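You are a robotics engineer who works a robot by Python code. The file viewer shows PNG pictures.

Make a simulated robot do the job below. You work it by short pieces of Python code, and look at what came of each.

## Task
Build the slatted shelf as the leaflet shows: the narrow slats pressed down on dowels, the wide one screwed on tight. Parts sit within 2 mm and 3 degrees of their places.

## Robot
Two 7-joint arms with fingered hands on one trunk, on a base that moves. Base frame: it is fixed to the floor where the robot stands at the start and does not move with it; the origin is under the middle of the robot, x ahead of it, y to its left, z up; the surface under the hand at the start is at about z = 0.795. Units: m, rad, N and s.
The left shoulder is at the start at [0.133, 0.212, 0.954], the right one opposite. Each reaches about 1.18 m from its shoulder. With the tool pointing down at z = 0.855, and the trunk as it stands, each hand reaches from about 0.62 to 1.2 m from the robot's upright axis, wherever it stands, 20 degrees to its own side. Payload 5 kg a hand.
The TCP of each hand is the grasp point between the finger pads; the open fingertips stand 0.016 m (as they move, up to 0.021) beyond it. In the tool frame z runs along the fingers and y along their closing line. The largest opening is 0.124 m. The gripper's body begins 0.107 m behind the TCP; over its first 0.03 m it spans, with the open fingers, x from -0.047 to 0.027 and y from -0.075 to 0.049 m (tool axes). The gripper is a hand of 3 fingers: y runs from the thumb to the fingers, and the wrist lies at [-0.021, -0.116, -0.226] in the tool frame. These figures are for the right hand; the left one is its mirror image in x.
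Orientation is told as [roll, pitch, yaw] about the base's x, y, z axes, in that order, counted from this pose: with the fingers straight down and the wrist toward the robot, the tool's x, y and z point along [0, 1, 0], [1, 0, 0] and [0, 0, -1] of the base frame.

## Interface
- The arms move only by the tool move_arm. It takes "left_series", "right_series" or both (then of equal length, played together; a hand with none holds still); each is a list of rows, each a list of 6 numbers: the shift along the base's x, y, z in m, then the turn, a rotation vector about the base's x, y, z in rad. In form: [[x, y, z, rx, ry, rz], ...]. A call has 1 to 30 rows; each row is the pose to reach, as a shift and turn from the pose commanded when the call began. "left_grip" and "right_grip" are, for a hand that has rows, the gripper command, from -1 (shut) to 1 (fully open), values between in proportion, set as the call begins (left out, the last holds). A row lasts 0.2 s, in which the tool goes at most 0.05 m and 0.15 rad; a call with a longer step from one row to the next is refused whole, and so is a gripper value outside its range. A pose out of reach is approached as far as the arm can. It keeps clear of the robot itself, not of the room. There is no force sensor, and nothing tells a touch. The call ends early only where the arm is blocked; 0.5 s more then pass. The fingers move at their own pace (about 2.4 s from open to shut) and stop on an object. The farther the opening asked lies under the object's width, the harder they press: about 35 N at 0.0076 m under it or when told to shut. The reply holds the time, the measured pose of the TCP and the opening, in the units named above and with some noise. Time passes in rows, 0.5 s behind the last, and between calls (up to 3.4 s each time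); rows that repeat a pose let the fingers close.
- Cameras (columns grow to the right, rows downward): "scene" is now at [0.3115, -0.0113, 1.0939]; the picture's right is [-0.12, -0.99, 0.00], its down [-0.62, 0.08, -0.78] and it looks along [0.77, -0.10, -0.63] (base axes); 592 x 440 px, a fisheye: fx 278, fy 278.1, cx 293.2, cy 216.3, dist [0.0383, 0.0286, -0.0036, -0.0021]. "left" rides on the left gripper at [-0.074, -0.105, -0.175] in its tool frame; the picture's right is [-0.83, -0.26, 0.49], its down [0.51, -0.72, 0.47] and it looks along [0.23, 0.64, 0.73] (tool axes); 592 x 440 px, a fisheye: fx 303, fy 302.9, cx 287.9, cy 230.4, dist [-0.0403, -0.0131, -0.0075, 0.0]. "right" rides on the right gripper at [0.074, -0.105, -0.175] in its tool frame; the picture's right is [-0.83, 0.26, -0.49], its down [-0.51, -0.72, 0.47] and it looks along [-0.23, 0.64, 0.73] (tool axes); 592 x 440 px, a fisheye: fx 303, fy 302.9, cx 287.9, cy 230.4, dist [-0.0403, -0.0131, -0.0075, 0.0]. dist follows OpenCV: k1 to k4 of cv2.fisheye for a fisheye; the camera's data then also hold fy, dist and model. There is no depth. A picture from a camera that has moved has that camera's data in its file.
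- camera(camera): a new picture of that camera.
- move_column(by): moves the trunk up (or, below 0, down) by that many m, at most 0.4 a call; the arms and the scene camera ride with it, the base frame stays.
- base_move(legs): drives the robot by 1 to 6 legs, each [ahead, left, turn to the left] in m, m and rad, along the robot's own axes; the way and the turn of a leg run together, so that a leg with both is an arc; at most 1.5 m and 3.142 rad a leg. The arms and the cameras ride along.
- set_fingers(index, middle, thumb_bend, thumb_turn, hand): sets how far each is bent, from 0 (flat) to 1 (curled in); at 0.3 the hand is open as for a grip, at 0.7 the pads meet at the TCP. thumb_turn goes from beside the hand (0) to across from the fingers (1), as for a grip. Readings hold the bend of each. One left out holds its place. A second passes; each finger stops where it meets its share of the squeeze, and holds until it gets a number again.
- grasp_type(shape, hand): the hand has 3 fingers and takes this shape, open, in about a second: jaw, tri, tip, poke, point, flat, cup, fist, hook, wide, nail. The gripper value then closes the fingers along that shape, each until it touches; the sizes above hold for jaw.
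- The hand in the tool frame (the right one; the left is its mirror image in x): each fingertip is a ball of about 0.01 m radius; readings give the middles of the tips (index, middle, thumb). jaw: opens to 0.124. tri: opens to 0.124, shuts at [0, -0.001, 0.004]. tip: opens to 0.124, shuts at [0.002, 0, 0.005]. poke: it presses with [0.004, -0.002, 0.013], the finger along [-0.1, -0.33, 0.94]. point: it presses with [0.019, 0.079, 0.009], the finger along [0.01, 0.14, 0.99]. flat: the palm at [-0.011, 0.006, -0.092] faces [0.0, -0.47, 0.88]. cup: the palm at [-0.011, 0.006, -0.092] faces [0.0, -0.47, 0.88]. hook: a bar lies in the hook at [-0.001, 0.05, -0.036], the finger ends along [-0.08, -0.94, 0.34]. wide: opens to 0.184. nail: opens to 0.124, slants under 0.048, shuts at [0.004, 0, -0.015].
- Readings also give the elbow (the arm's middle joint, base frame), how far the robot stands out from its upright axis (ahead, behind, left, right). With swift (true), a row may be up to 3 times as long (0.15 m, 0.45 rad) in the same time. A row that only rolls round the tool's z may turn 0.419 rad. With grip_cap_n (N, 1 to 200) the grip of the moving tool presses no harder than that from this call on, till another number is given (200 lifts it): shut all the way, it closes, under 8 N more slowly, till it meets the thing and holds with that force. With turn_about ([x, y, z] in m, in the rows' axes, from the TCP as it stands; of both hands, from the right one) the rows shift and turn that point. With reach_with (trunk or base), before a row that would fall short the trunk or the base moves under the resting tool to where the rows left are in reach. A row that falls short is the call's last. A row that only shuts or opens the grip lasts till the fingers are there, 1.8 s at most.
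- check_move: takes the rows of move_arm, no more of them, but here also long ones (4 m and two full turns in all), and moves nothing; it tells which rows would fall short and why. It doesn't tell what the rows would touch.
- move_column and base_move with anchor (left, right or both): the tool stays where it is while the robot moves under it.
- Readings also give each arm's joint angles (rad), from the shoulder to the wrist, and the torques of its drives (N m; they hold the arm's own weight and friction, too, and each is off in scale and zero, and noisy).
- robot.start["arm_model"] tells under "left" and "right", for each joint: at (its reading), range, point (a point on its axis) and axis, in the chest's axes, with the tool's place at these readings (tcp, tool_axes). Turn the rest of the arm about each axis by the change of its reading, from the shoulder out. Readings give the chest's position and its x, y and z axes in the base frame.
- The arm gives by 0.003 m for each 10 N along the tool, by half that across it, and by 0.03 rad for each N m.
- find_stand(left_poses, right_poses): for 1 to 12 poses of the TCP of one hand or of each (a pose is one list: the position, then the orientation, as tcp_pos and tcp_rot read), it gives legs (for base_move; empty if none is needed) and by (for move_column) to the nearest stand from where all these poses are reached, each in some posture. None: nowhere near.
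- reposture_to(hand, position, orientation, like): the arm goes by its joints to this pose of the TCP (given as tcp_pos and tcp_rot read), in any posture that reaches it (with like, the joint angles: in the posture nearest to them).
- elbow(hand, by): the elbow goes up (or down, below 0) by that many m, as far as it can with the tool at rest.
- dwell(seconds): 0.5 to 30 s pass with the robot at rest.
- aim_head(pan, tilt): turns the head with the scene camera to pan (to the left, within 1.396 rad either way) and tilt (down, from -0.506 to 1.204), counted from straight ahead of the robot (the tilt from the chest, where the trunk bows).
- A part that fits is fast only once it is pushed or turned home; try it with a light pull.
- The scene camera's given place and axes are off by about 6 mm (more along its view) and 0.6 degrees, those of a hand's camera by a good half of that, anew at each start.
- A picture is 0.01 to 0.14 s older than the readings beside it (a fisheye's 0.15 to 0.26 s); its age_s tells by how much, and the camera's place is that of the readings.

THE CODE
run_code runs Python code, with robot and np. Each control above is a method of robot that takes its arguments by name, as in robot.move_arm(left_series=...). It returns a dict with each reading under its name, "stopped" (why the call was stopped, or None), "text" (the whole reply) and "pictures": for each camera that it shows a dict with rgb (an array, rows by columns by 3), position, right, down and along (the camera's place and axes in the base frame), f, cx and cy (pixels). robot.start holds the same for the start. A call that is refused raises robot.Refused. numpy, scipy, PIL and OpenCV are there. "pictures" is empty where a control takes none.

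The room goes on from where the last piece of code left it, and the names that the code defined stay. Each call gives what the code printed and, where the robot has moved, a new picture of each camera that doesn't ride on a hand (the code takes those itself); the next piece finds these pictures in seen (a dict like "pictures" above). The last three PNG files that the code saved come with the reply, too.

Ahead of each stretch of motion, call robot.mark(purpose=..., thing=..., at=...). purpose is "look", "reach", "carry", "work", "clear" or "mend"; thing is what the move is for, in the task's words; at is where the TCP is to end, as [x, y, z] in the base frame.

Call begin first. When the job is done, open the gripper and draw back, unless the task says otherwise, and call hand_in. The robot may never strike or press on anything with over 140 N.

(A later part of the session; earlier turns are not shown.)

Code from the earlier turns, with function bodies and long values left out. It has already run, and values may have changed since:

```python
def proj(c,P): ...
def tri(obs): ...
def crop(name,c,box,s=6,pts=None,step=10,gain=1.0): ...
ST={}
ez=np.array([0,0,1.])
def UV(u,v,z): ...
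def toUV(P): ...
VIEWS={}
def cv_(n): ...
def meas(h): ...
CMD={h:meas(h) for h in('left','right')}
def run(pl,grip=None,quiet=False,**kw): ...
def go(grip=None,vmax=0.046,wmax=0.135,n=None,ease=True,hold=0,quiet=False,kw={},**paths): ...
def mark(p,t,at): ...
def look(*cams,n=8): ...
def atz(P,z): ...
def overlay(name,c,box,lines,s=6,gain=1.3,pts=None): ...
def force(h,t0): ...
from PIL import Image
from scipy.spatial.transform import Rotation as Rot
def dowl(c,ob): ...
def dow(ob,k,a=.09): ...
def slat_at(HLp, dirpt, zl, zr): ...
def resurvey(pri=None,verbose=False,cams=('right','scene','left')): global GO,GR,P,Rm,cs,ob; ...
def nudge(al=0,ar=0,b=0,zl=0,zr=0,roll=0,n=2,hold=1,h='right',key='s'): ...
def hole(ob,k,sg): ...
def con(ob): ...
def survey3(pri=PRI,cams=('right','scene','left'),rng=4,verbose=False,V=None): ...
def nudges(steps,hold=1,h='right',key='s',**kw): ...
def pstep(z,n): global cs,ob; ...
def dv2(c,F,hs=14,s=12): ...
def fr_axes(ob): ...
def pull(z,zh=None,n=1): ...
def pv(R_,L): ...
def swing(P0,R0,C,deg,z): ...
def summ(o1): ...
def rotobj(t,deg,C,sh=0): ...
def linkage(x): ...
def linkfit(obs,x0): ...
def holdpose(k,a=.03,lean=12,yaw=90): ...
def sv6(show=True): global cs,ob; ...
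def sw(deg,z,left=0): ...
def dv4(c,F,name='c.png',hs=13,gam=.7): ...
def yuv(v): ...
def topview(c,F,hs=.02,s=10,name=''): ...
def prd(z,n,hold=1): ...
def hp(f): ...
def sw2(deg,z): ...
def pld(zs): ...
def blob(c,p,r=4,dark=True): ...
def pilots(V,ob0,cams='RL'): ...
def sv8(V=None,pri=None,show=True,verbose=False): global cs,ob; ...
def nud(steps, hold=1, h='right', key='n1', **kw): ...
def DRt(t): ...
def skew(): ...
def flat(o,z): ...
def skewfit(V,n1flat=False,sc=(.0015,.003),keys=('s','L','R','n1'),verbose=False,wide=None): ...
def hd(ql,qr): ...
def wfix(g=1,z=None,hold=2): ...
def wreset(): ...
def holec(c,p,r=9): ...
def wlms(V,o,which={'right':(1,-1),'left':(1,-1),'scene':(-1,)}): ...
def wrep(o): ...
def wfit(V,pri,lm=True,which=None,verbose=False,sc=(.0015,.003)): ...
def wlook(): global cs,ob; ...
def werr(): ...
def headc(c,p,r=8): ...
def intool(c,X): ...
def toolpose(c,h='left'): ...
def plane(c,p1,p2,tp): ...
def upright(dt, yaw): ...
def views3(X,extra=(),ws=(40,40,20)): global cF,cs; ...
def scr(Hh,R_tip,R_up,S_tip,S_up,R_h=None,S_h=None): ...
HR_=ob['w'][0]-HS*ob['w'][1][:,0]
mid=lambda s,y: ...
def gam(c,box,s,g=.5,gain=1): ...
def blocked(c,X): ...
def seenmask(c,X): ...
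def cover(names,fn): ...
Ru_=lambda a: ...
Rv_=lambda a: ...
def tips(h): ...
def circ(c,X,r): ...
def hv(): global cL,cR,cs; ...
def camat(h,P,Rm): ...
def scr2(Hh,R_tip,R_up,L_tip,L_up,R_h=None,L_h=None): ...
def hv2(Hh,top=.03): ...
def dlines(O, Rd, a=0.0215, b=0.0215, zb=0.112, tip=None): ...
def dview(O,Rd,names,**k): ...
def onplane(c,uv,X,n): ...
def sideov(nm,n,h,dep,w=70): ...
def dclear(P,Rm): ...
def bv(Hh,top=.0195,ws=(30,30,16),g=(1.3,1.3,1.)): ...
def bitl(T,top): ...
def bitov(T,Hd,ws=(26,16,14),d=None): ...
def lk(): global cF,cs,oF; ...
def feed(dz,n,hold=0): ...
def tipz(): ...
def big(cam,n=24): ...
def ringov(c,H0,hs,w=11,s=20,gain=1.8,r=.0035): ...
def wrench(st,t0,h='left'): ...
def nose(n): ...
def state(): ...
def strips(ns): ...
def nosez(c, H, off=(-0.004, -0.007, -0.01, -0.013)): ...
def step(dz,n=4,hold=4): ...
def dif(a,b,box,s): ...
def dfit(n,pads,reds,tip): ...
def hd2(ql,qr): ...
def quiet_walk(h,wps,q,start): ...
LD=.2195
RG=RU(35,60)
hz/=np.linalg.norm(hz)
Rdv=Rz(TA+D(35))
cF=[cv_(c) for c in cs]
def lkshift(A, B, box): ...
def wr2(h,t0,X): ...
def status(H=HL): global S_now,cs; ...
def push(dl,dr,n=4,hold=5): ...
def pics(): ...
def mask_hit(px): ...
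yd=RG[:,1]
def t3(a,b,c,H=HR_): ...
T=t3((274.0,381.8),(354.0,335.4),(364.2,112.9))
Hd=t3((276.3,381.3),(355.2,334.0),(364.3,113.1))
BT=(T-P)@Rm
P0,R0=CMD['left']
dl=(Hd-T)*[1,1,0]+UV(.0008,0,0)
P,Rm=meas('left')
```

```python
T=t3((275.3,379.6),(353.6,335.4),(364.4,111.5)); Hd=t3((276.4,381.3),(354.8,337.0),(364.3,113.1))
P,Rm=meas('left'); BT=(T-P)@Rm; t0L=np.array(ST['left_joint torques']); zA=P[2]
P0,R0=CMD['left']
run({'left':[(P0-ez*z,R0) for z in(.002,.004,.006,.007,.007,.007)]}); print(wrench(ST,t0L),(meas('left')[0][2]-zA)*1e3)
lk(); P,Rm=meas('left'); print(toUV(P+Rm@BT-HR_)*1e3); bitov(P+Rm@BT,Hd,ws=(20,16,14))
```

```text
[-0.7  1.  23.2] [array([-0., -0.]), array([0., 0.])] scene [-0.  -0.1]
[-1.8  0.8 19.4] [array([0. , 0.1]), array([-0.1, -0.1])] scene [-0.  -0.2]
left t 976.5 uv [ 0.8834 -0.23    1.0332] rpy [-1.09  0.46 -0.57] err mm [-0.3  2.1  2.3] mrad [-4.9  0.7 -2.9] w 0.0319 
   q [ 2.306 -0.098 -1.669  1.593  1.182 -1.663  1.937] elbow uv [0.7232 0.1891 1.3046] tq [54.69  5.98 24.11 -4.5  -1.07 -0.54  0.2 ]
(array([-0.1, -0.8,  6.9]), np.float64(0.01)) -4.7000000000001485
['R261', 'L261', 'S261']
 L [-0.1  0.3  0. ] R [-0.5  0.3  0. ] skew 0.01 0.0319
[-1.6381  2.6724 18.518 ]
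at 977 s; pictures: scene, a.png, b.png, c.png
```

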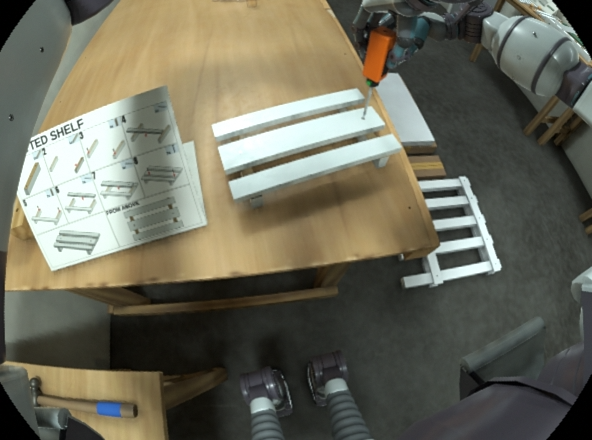

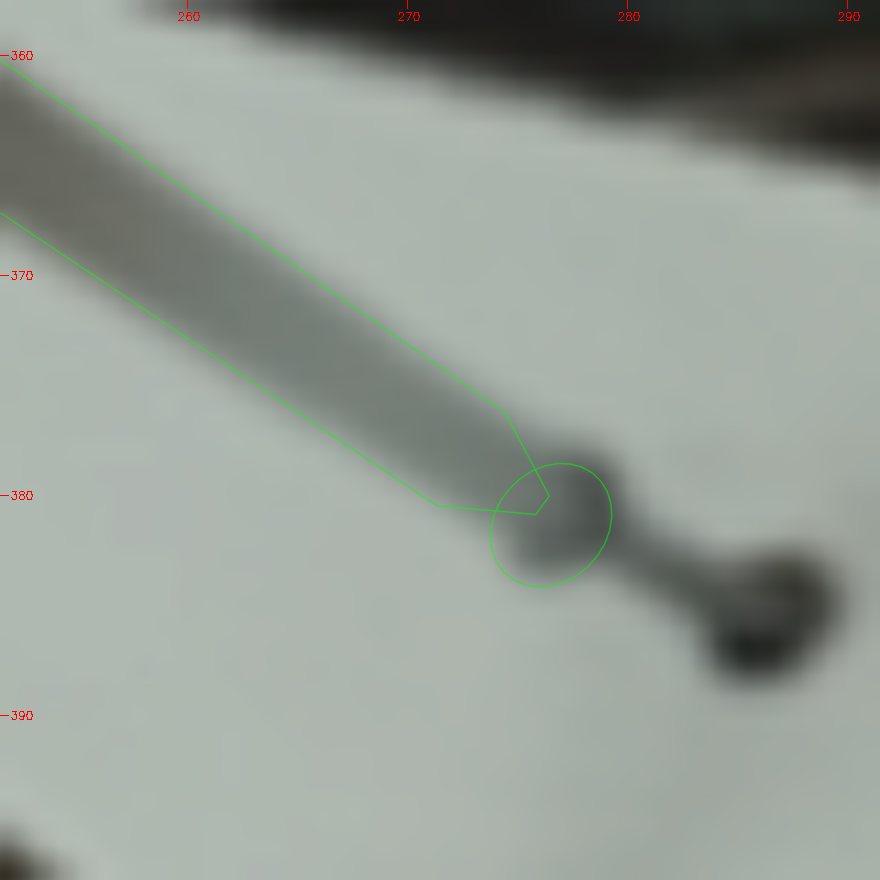

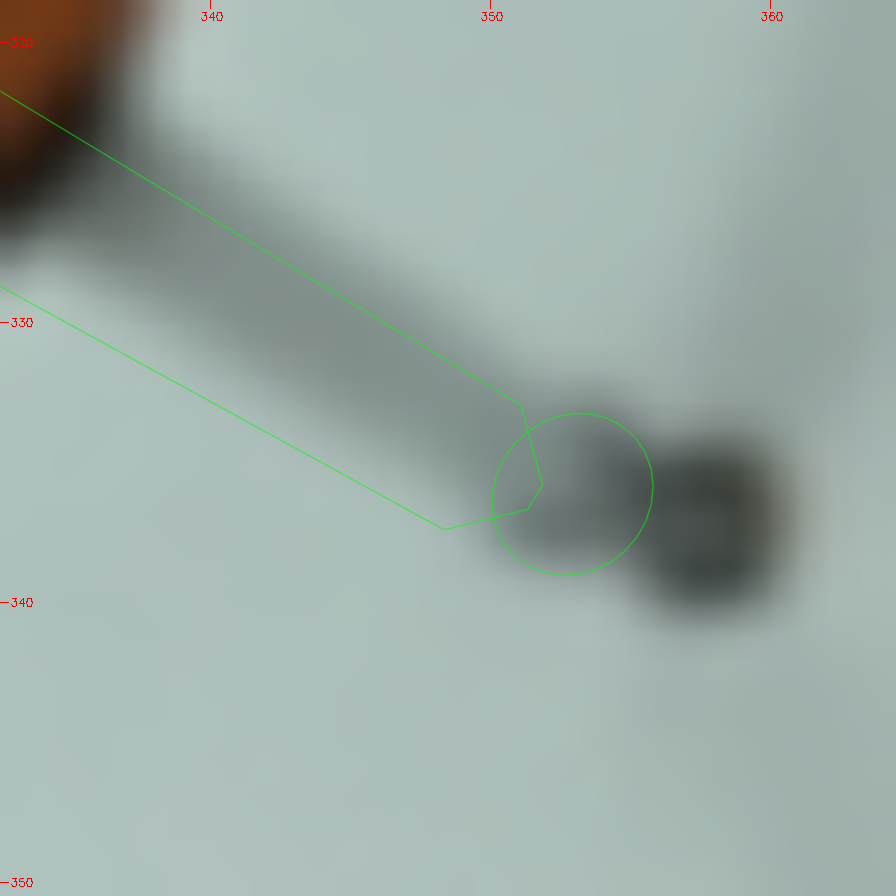

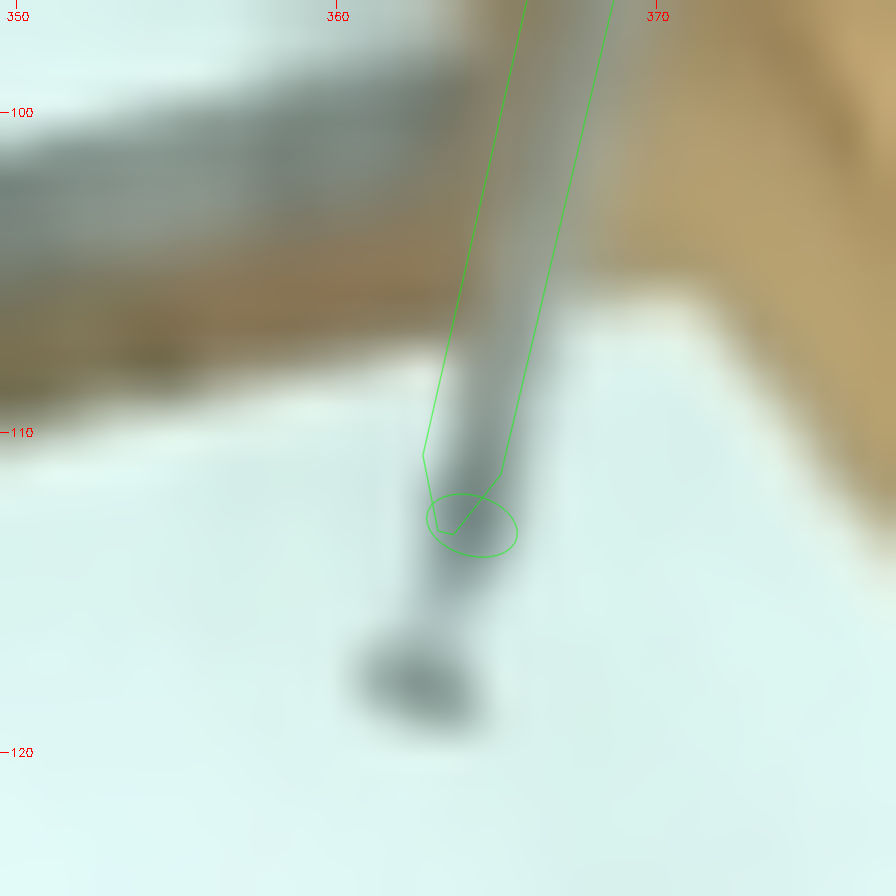

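```python
Pl,Rl=meas('left'); PG2=Pl+UV(.0012,-.0040,-.0338)
Odv=atz(HR_+UV(-.0003,.001,0),.8529+.0185+LD)
print(toUV(PG2),toUV(atz(Odv,Odv[2]-.092)-RG[:,2]*.005))
tgt=np.array([PG2+RG@np.array([.001,y,.005]) for y in(-.028,.028)])
overlay('a.png',cF[0],(90,150,340,400),dlines(Odv,Rdv,a=.019,b=.019,zb=.106,tip=LD),s=4,gain=1.6,pts=tgt)
overlay('b.png',cF[2],(335,5,455,135),dlines(Odv,Rdv,a=.019,b=.019,zb=.106,tip=LD),s=7,gain=1.3,pts=tgt);
```

```text
[ 0.8846 -0.234   0.9994] [ 0.8854 -0.2373  1.0014]
at 977 s; pictures: a.png, b.png
```

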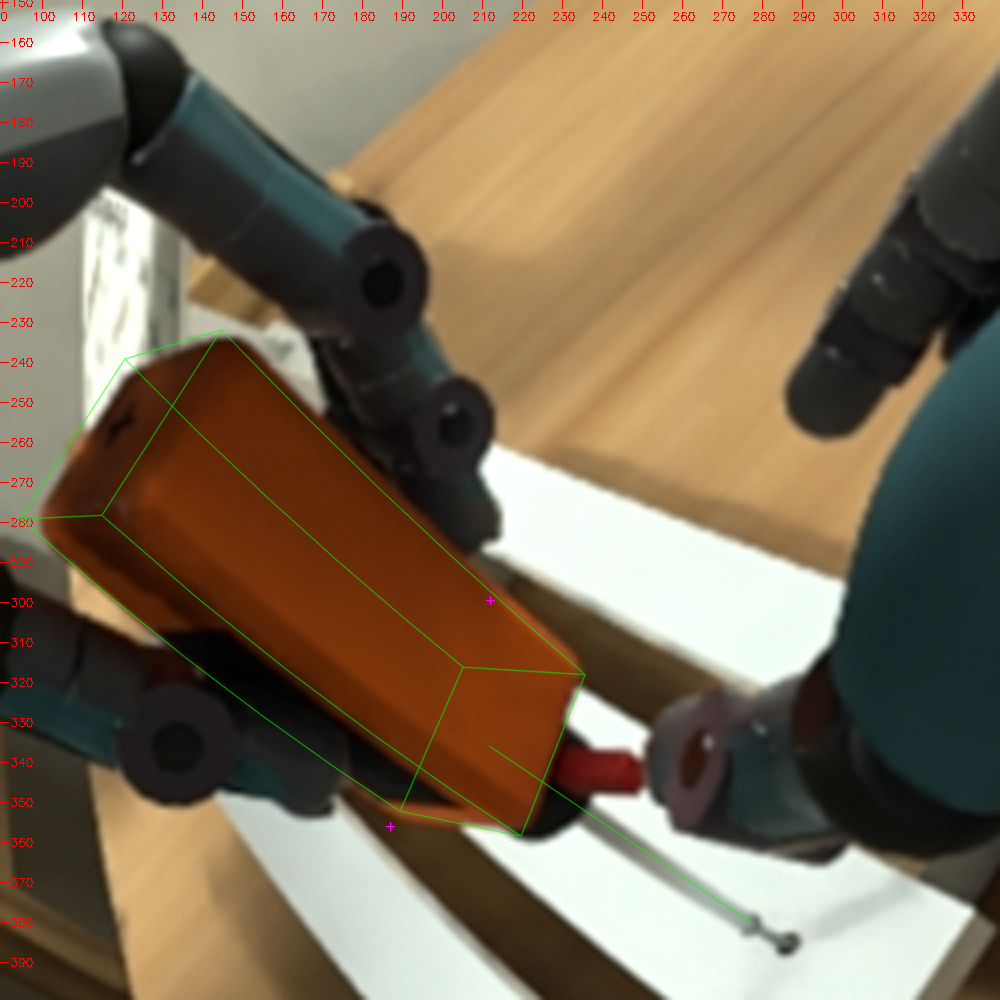

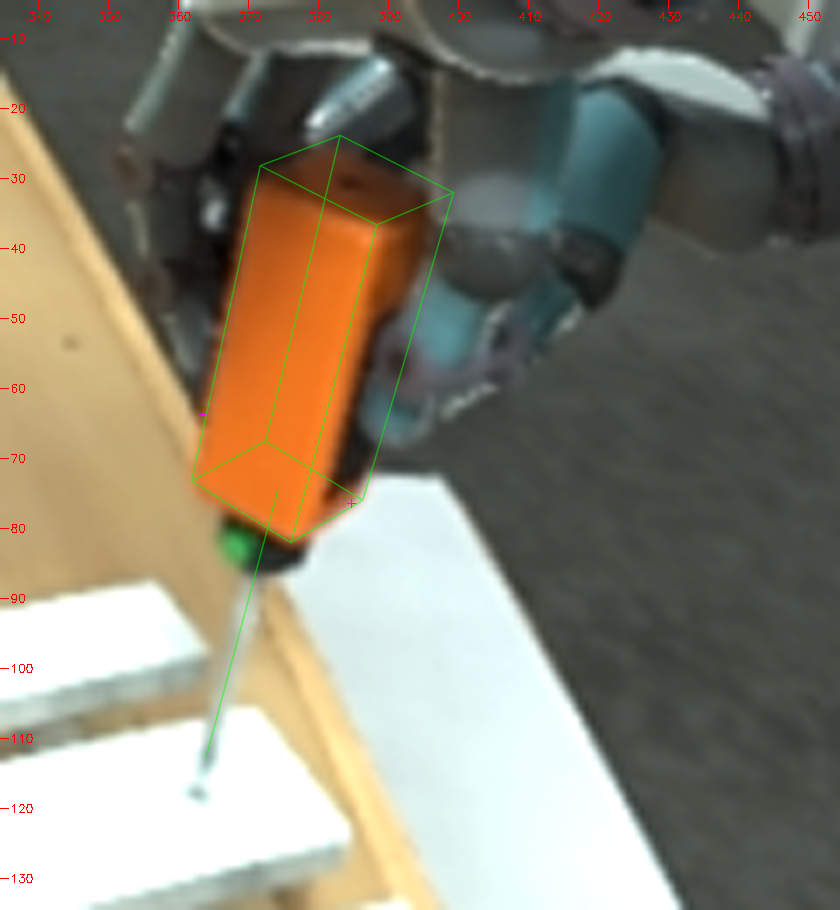

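```python
PG2=UV(.8853,-.2358,.9998); mark('reach','electric screwdriver (second hold)',PG2)
go(right=[(PG2-hz*.05+yd*.002,RG),(PG2,RG)],vmax=.022,hold=1)
t0R=np.array(ST['right_joint torques']); e_=meas('right')[0]-PG2
print('err along hz,yd',e_@hz*1e3,e_@yd*1e3)
cs=look('right','scene'); c=cv_(cs[0])
overlay('a.png',c,(150,150,400,400),dlines(Odv,Rdv,a=.019,b=.019,zb=.106,tip=LD),s=4,gain=1.5,pts=tips('right')[[0,2]]);
Image.fromarray(np.hstack([crop(None,VIEWS[n],(150,150,400,400),3,gain=1.6) for n in('R253',cs[0]['name'])])).save('b.png')
```

```text
right t 978.7 uv [ 0.8854 -0.2364  0.9997] rpy [59.93 -0.06 13.01] err mm [ 0.1 -0.6 -0.1] mrad [-0.4 -1.5  0.1] w 0.0603 
   q [ 1.747  1.319 -1.395  1.676  2.644 -0.981 -0.234] elbow uv [ 0.5062 -0.6401  1.1615] tq [20.74 13.79 14.87  1.88  2.03  0.25  0.01]
err along hz,yd -0.5913497467074026 -0.24288150679662968
['R262', 'S262']
at 979 s; pictures: scene, a.png, b.png
```

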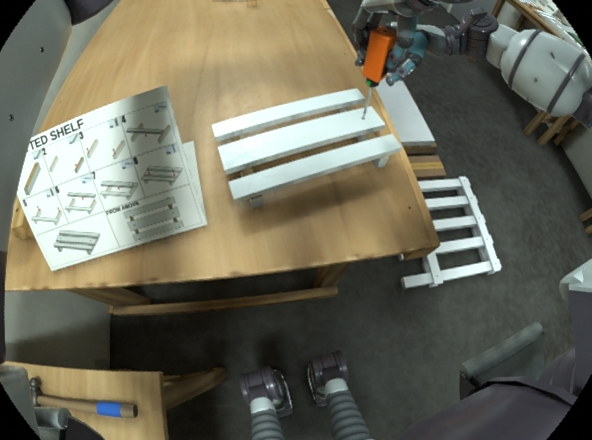

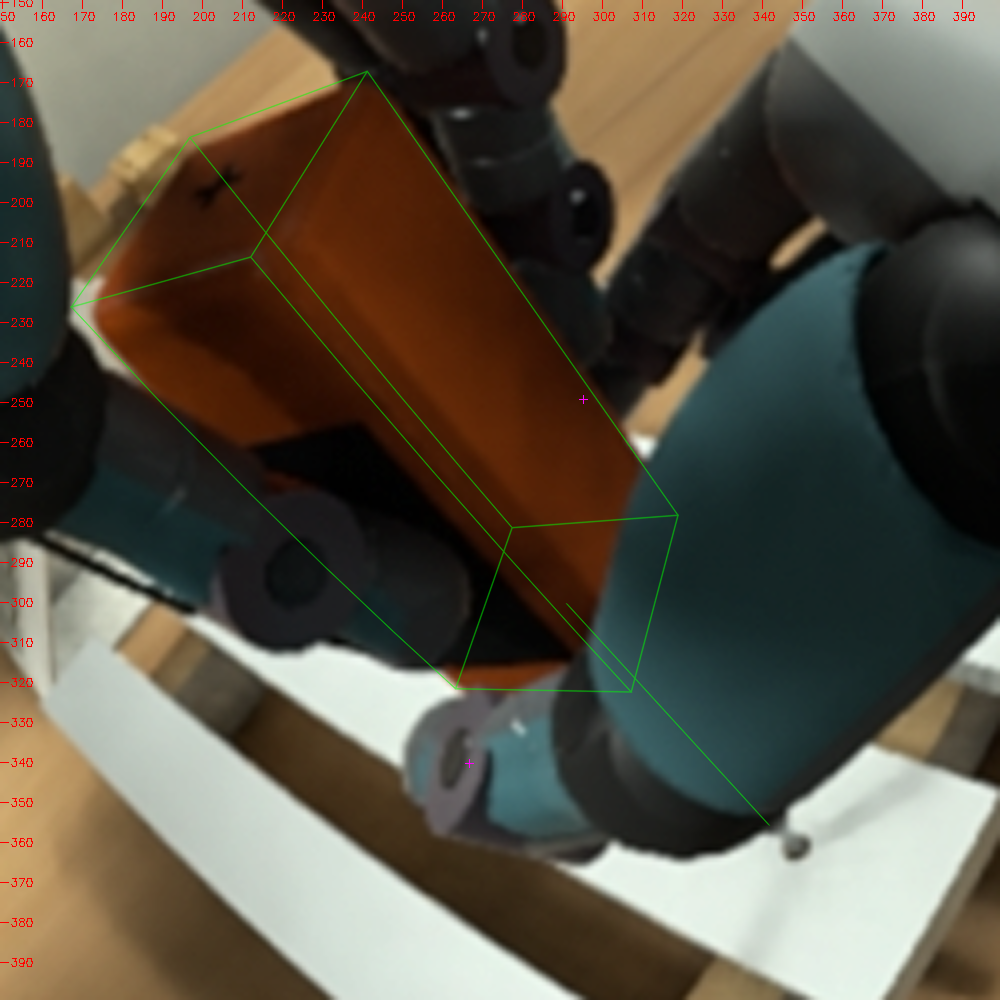

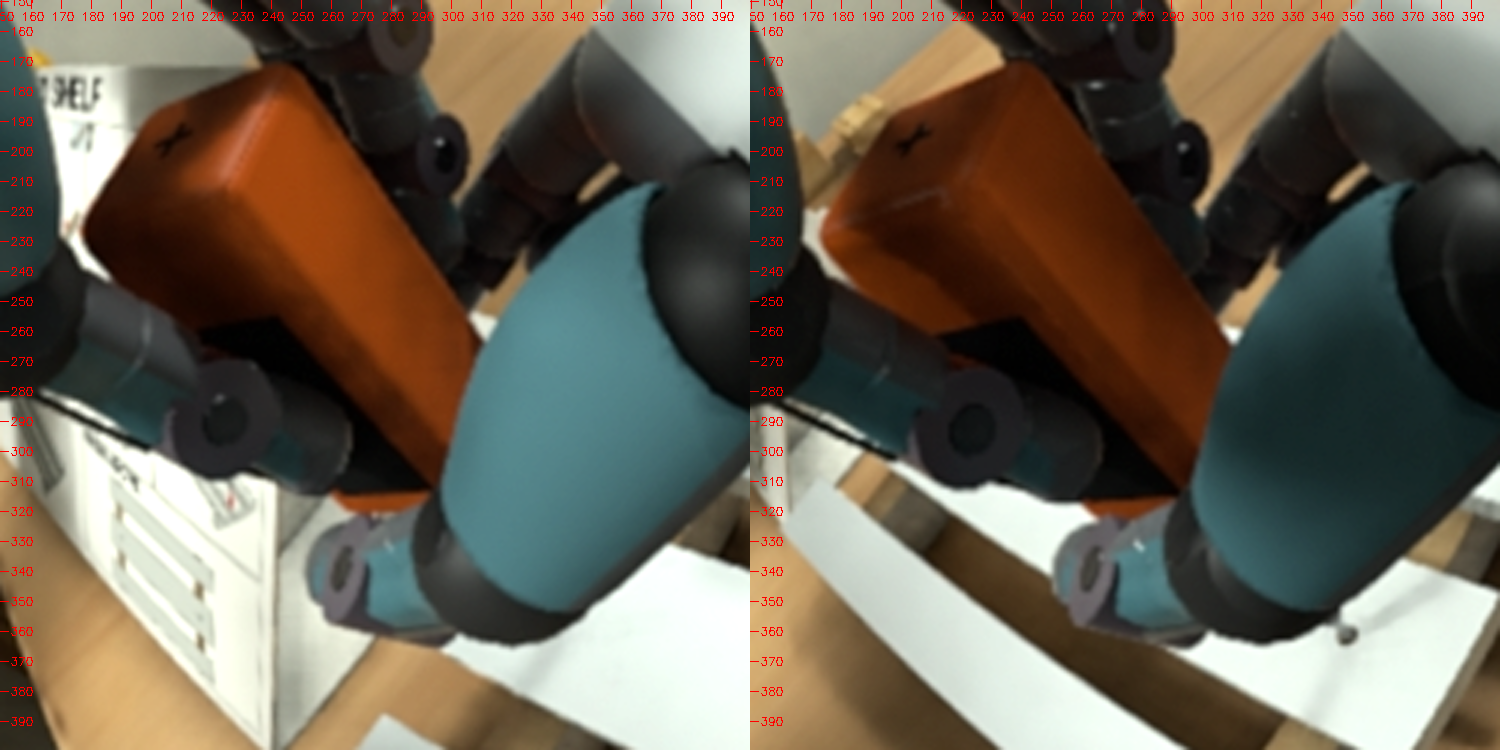

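```python
run({'right':[CMD['right']]},{'right':-1},quiet=True)
zL0=meas('left')[0][2]; zR0=meas('right')[0][2]
S_ref=big('scene')['rgb']; BOX=(360,70,388,92); RBOX=(340,120,400,150)
def brief():
    o=[]
    for h,z0 in(('left',zL0),('right',zR0)):
        P,Rm=meas(h); o.append('%s dz %.1f lag %.1f rz %.1f w %.4f'%(h[0],(P[2]-z0)*1e3,(P[2]-CMD[h][0][2])*1e3,1000*Rot.from_matrix(Rm@CMD[h][1].T).as_rotvec()[2],ST[h+'_width']))
    print(ST['clock'],' | '.join(o),'F',force('left',t0L),force('right',t0R))
brief(); mark('work','right screw (driven in)',meas('left')[0]-ez*.021)
push(.0075,.003,10,0); brief()
cs=look('right','scene')
Image.fromarray(np.hstack([crop(None,VIEWS[n],(345,60,395,130),10,gain=1.1) for n in('S262',cs[1]['name'])])).save('a.png')
crop('b.png',cs[0],(320,335,370,380),16,gain=1.2);
```

```text
980.5 l dz 0.0 lag 2.3 rz 3.0 w 0.0324 | r dz 0.0 lag -0.6 rz -1.9 w 0.0322 F [-0.7 -0.2  8.7] [-0.3 -2.3 -1.5]
982.8 l dz -1.5 lag 8.3 rz 1.1 w 0.0329 | r dz -0.6 lag 1.8 rz 1.1 w 0.0318 F [-0.4  0.1 20.9] [ 1.5 -1.2 -0.2]
['R263', 'S263']
at 985 s; pictures: scene, a.png, b.png
```

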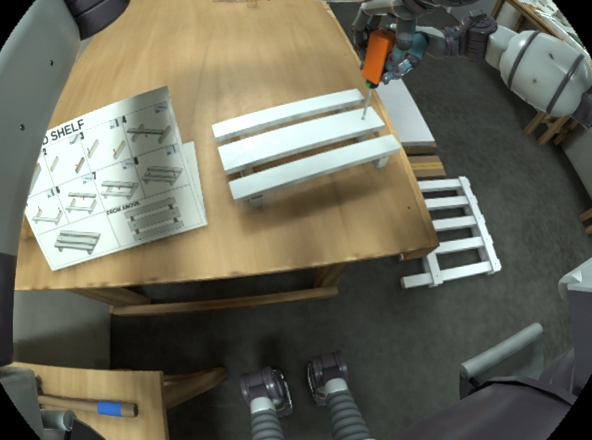

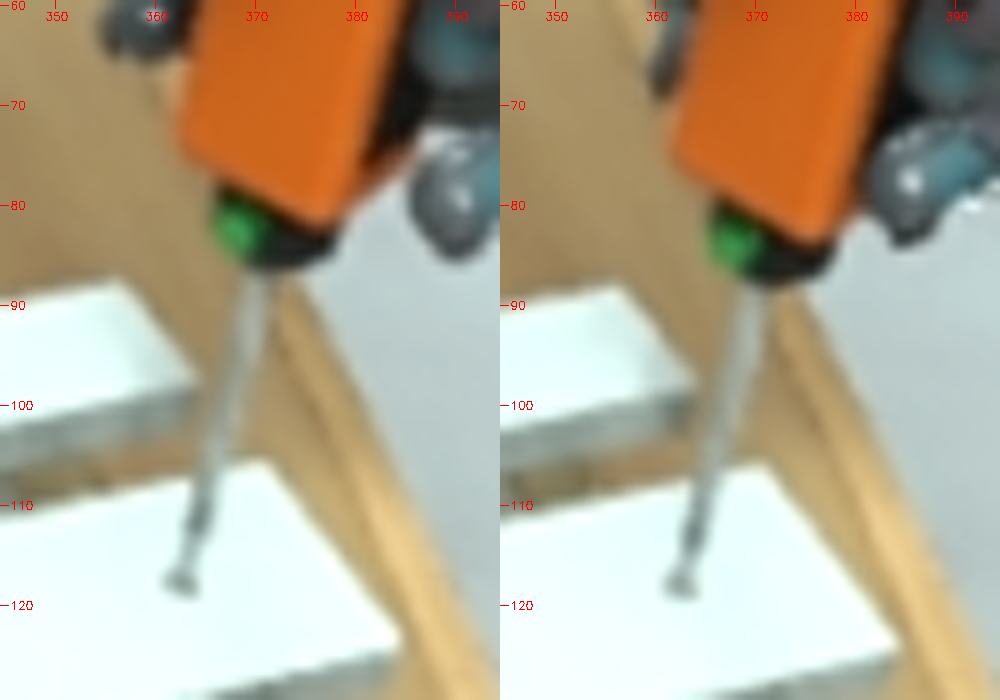

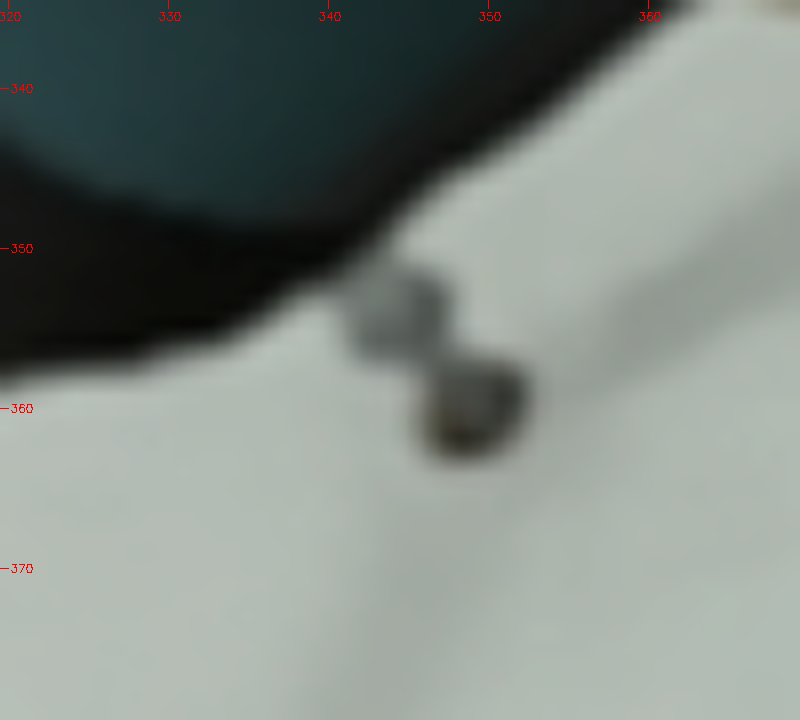

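```python
def lags(): return [meas(h)[0][2]-CMD[h][0][2] for h in('left','right')]
push(.006,.0055,15,0); brief()
for i in range(3):
    l,r_=lags(); adv=zR0-meas('right')[0][2]
    if adv>.0155: break
    v=.0035
    push(float(np.clip(.0085+.15*adv-l+v,.0005,.006)),float(np.clip(.0025-r_+v,.0005,.006)),15,0); brief()
cs=look('right','scene')
Image.fromarray(np.hstack([crop(None,VIEWS[n],(335,55,405,135),9,gain=1.1) for n in('S262',cs[1]['name'])])).save('a.png')
crop('b.png',cs[0],(320,335,370,380),16,gain=1.2); crop('c.png',cs[0],(150,150,400,400),4,gain=1.8);
```

```text
990.0 l dz -6.4 lag 9.4 rz -0.9 w 0.0323 | r dz -5.7 lag 2.2 rz 5.1 w 0.0317 F [-2.8  0.9 26.7] [ 3.1 -1.7 -0.7]
993.3 l dz -9.2 lag 10.1 rz 2.1 w 0.0323 | r dz -8.9 lag 2.8 rz 7.1 w 0.0317 F [ 0.9  2.6 21.7] [-1.  -3.9  2.9]
996.8 l dz -13.1 lag 9.4 rz 2.1 w 0.0325 | r dz -12.9 lag 2.0 rz 10.1 w 0.0317 F [-1.3  0.4 24.6] [ 1.2 -0.9  3.3]
1000.3 l dz -16.9 lag 10.1 rz 4.1 w 0.0324 | r dz -16.6 lag 2.3 rz 8.1 w 0.0319 F [-4.3  1.2 28.7] [5.9 1.3 1.8]
['R264', 'S264']
at 1002 s; pictures: scene, a.png, b.png, c.png
```

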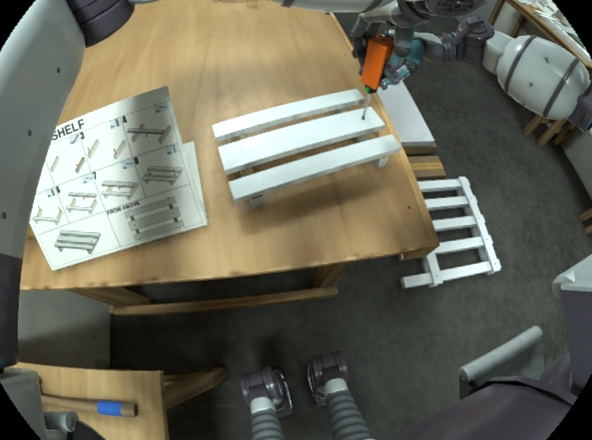

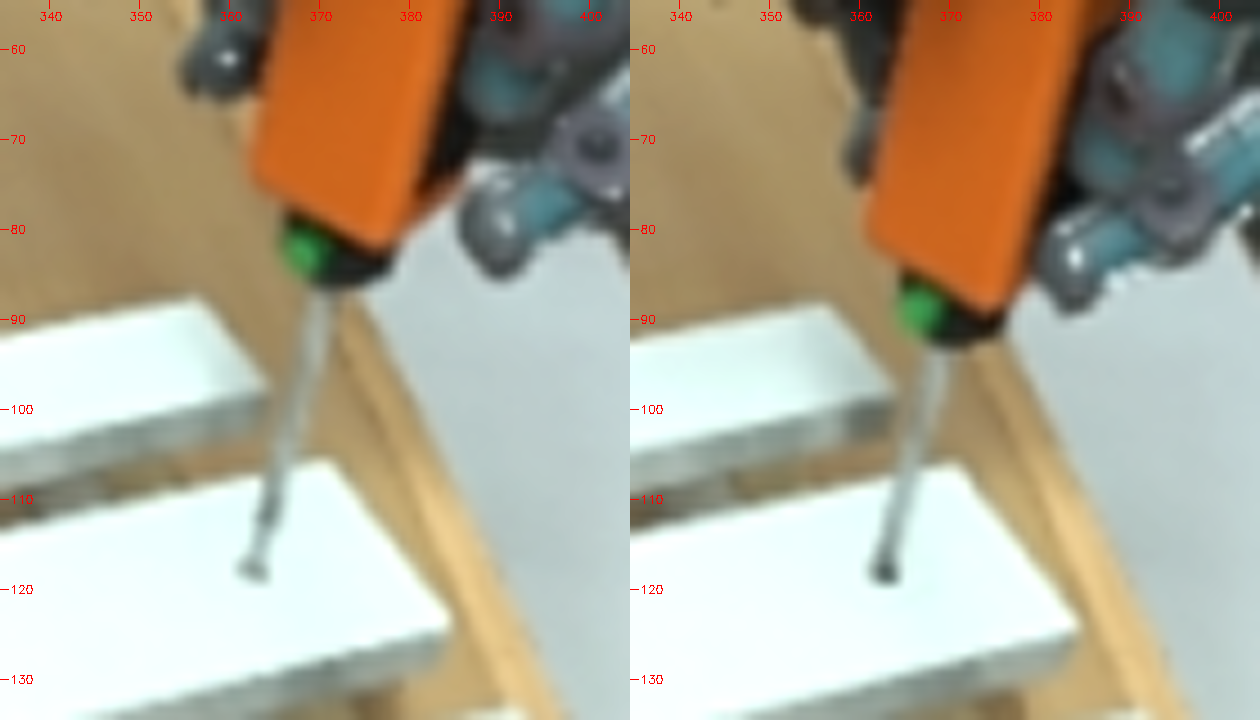

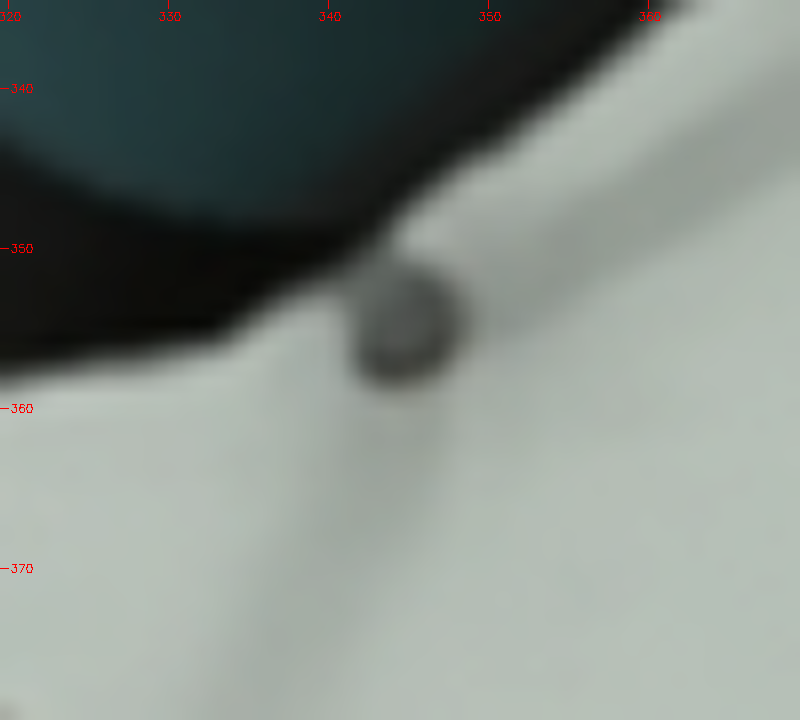

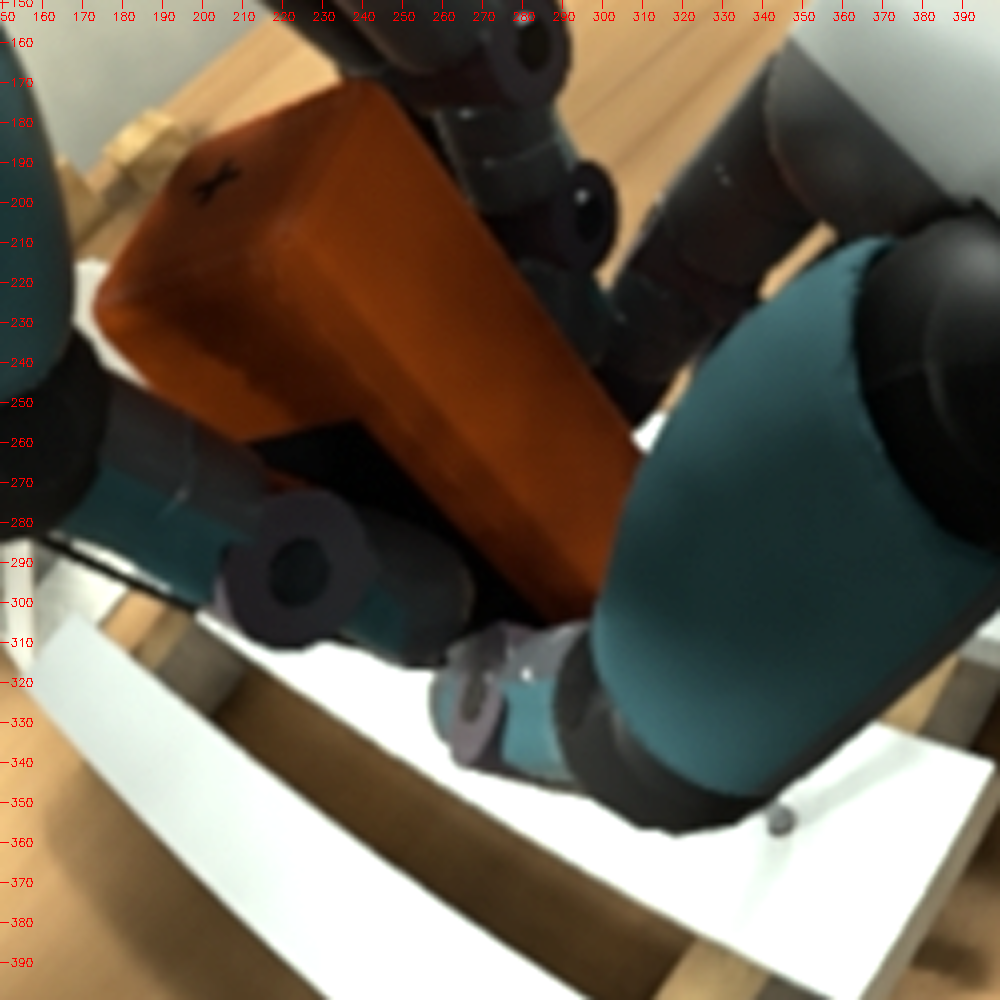

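```python
def shelfshift(A,B):
    for nm,bx in(('leaflet',(120,170,200,230)),('table corner',(400,225,445,265)),('left ends',(208,120,245,205)),('right ends',(378,118,405,158)),('n2 right',(345,84,360,100))): print(nm,np.round(lkshift(A,B,bx),2),end='; ')
    print()
shelfshift(VIEWS['S262']['rgb'],cs[1]['rgb'])
```

```text
leaflet [ 0.63 -0.04]; table corner [-0.36  0.  ]; left ends [0.21 0.16]; right ends [-0.27  0.26]; n2 right [-0.37  0.51];
at 1002 s; pictures: none, as the robot has not moved
```

```python
push(.0065,.005,15,3); brief()
Sa=big('scene')['rgb']
push(.0015,.001,3,9); brief()
Sb=big('scene')['rgb']; BOX=(358,76,386,98); print('driver',np.round(lkshift(Sa,Sb,BOX),2)); shelfshift(Sa,Sb)
cs=look('right','scene')
Image.fromarray(np.hstack([crop(None,VIEWS[n],(335,55,405,135),9,gain=1.1) for n in('S264',cs[1]['name'])])).save('a.png')
crop('b.png',cs[0],(320,335,370,380),16,gain=1.2);
```

```text
1006.0 l dz -21.5 lag 12.0 rz 10.1 w 0.0327 | r dz -20.0 lag 3.9 rz 13.1 w 0.0321 F [-1.9  1.2 33.2] [ 0.5 -0.3  5.9]
1008.6 l dz -21.8 lag 13.2 rz 10.1 w 0.0328 | r dz -21.5 lag 3.4 rz 10.1 w 0.0323 F [-4.4  1.9 36.3] [ 4.4 -0.4  6.7]
driver [ 0.04 -0.12]
leaflet [ 0.07 -0.06]; table corner [-0.01 -0.01]; left ends [ 0.   -0.04]; right ends [0. 0.]; n2 right [-0.01  0.02]; 
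['R265', 'S265']
at 1009 s; pictures: scene, a.png, b.png
```

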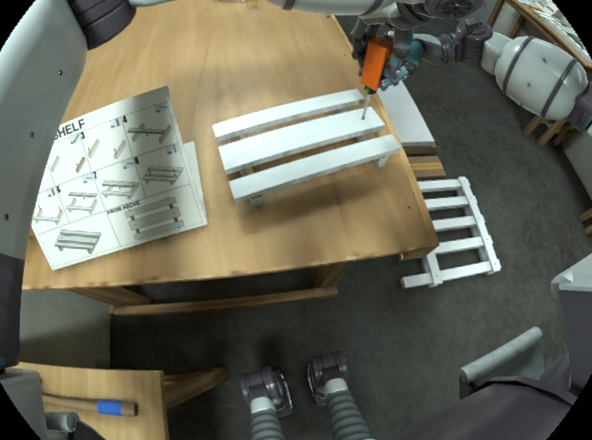

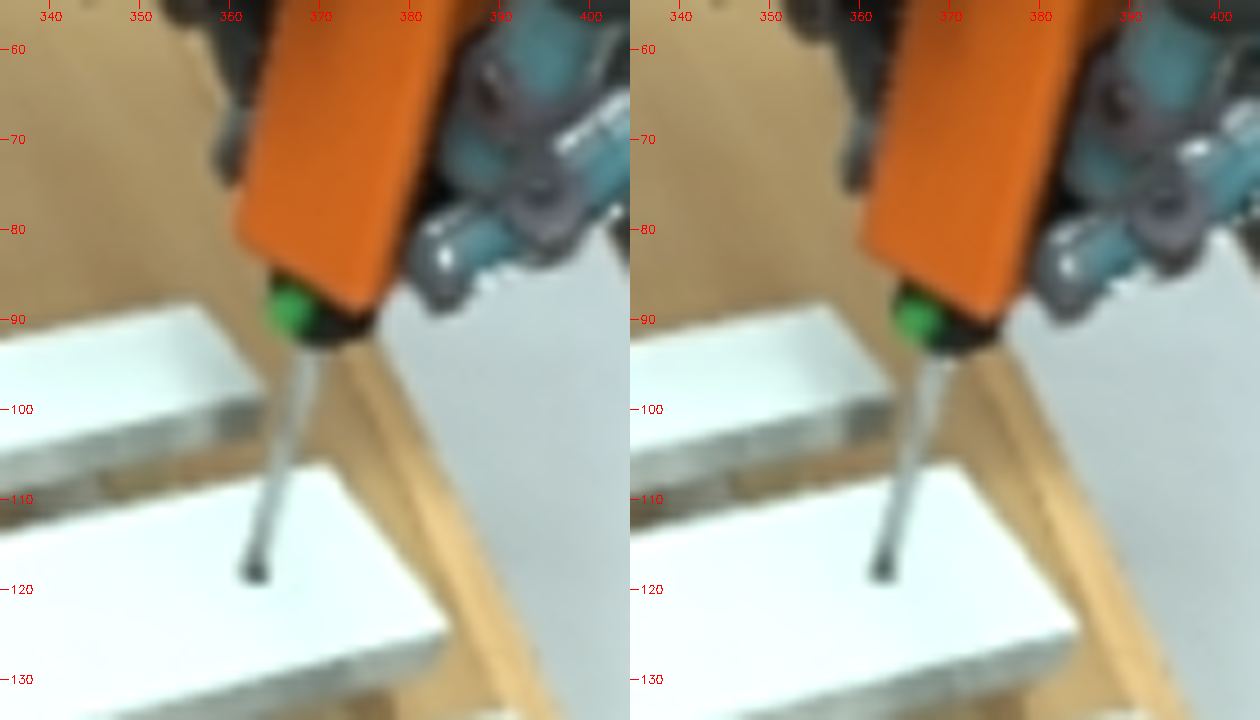

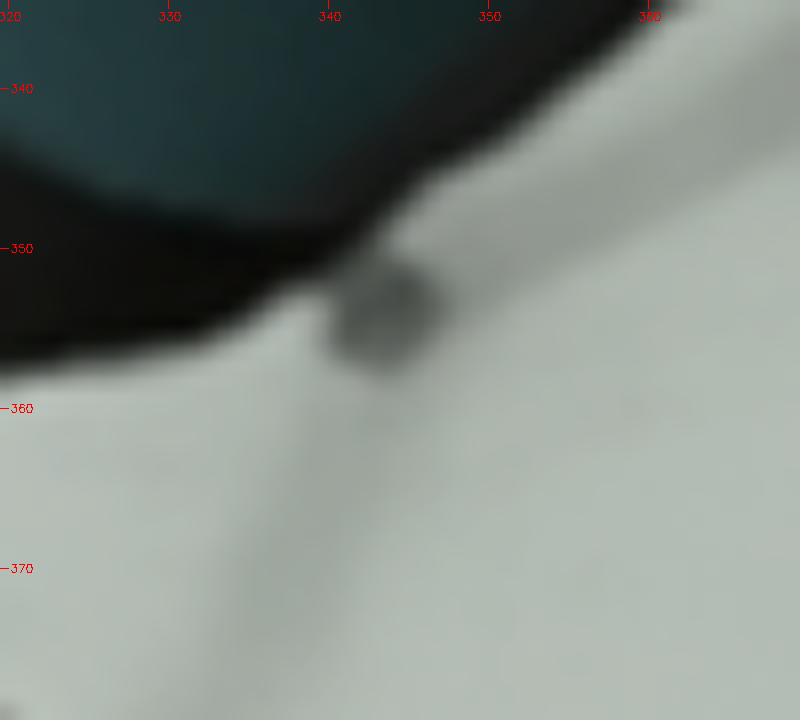

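```python
push(.0025,.0018,3,7); brief()
Sc=big('scene')['rgb']; print('driver',np.round(lkshift(Sb,Sc,BOX),2),np.round(lkshift(Sa,Sc,BOX),2)); shelfshift(Sb,Sc)
print('total px',np.round(lkshift(Sc,np.roll(VIEWS['S262']['rgb'],(7,-2),(0,1)),(361,84,378,96)),2))
c=cv_('S265'); dv=proj(c,np.array([HR_+ez*.112,HR_+ez*.0915])); print(dv[1]-dv[0])
```

```text
1010.7 l dz -22.4 lag 15.1 rz 11.1 w 0.0331 | r dz -21.3 lag 5.4 rz 11.1 w 0.0323 F [-3.9  2.  44.6] [1.8 0.  9.1]
driver [0.06 0.25] [0.08 0.1 ]
leaflet [ 0.05 -0.09]; table corner [ 0. -0.]; left ends [ 0.01 -0.03]; right ends [-0.    0.01]; n2 right [-0.    0.04]; 
total px [ 0.12 -1.06]
[-1.9224  7.228 ]
at 1011 s; pictures: scene
```

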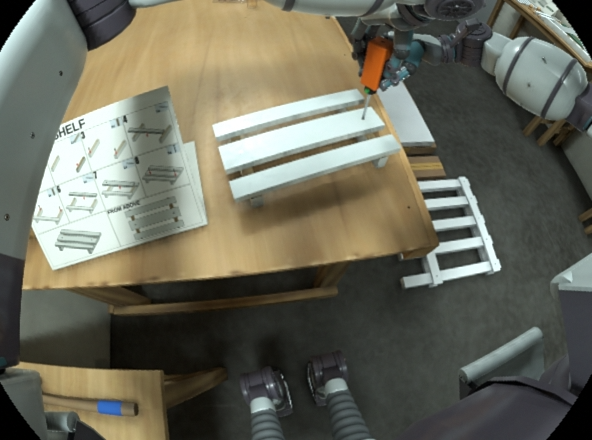

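```python
l,r_=lags(); mark('clear','right screw',meas('left')[0]+ez*.05)
pl={h:[(CMD[h][0]+ez*d*f,CMD[h][1]) for f in(.35,.7,1)] for h,d in(('left',l+.001),('right',r_))}
run(pl,quiet=True)
run({'right':[CMD['right']]},{'right':2*.060/.124-1},quiet=True)
PL0,RL0=CMD['left']; PR0=CMD['right'][0]
pL=[(PL0+ez*z,RL0) for z in(.002,.008,.02,.035,.048,.055,.055,.055)]
pR=[(PR0-hz*b+yd*y+ez*z,RG) for b,y,z in[(.02,0,.002),(.05,0,.006),(.075,.004,.01),(.088,.018,.012),(.092,.032,.012),(.093,.04,.012),(.093,.04,.012),(.093,.04,.012)]]
run({'left':pL,'right':pR}); lk()
cR=dict(cF[0],rgb=big('right')['rgb']); cLl=dict(cF[1],rgb=big('left')['rgb']); ims=[]
for c in(cR,cLl):
    m=proj(c,HR_[None])[0].round().astype(int); ims.append(crop(None,c,(m[0]-10,m[1]-10,m[0]+10,m[1]+10),30,gain=1.25))
Image.fromarray(np.hstack(ims)).save('a.png')
crop('b.png',cs[0],(0,0,592,440),2,step=50,gain=1.2); crop('c.png',cs[1],(230,210,390,370),6,gain=1.5);
```

```text
left t 1016.5 uv [ 0.8848 -0.234   1.0683] rpy [-0.97  0.06 -0.4 ] err mm [ 1.1 -1.9  1.5] mrad [-0.5 -5.1  0. ] w 0.0319 
   q [ 2.288 -0.099 -1.59   1.574  1.161 -1.733  1.888] elbow uv [0.7224 0.1872 1.3009] tq [58.07  6.43 28.46 -3.71 -1.67 -0.42  0.43]
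right t 1016.5 uv [ 0.9715 -0.2892  0.9896] rpy [59.99 -0.11 13.18] err mm [ 0.1 -0.2 -0.3] mrad [ 1.  -1.8  3.1] w 0.0606 
   q [ 1.721  1.169 -1.319  1.325  2.63  -1.185 -0.297] elbow uv [ 0.5606 -0.6056  1.1405] tq [25.95 15.45 13.82  2.56  2.18  0.19  0.07]
['R266', 'L266', 'S266']
 L [-0.1  0.1  0. ] R [-0.1  0.2 -0. ] skew -0.03 0.0319
at 1016 s; pictures: scene, a.png, b.png, c.png
```

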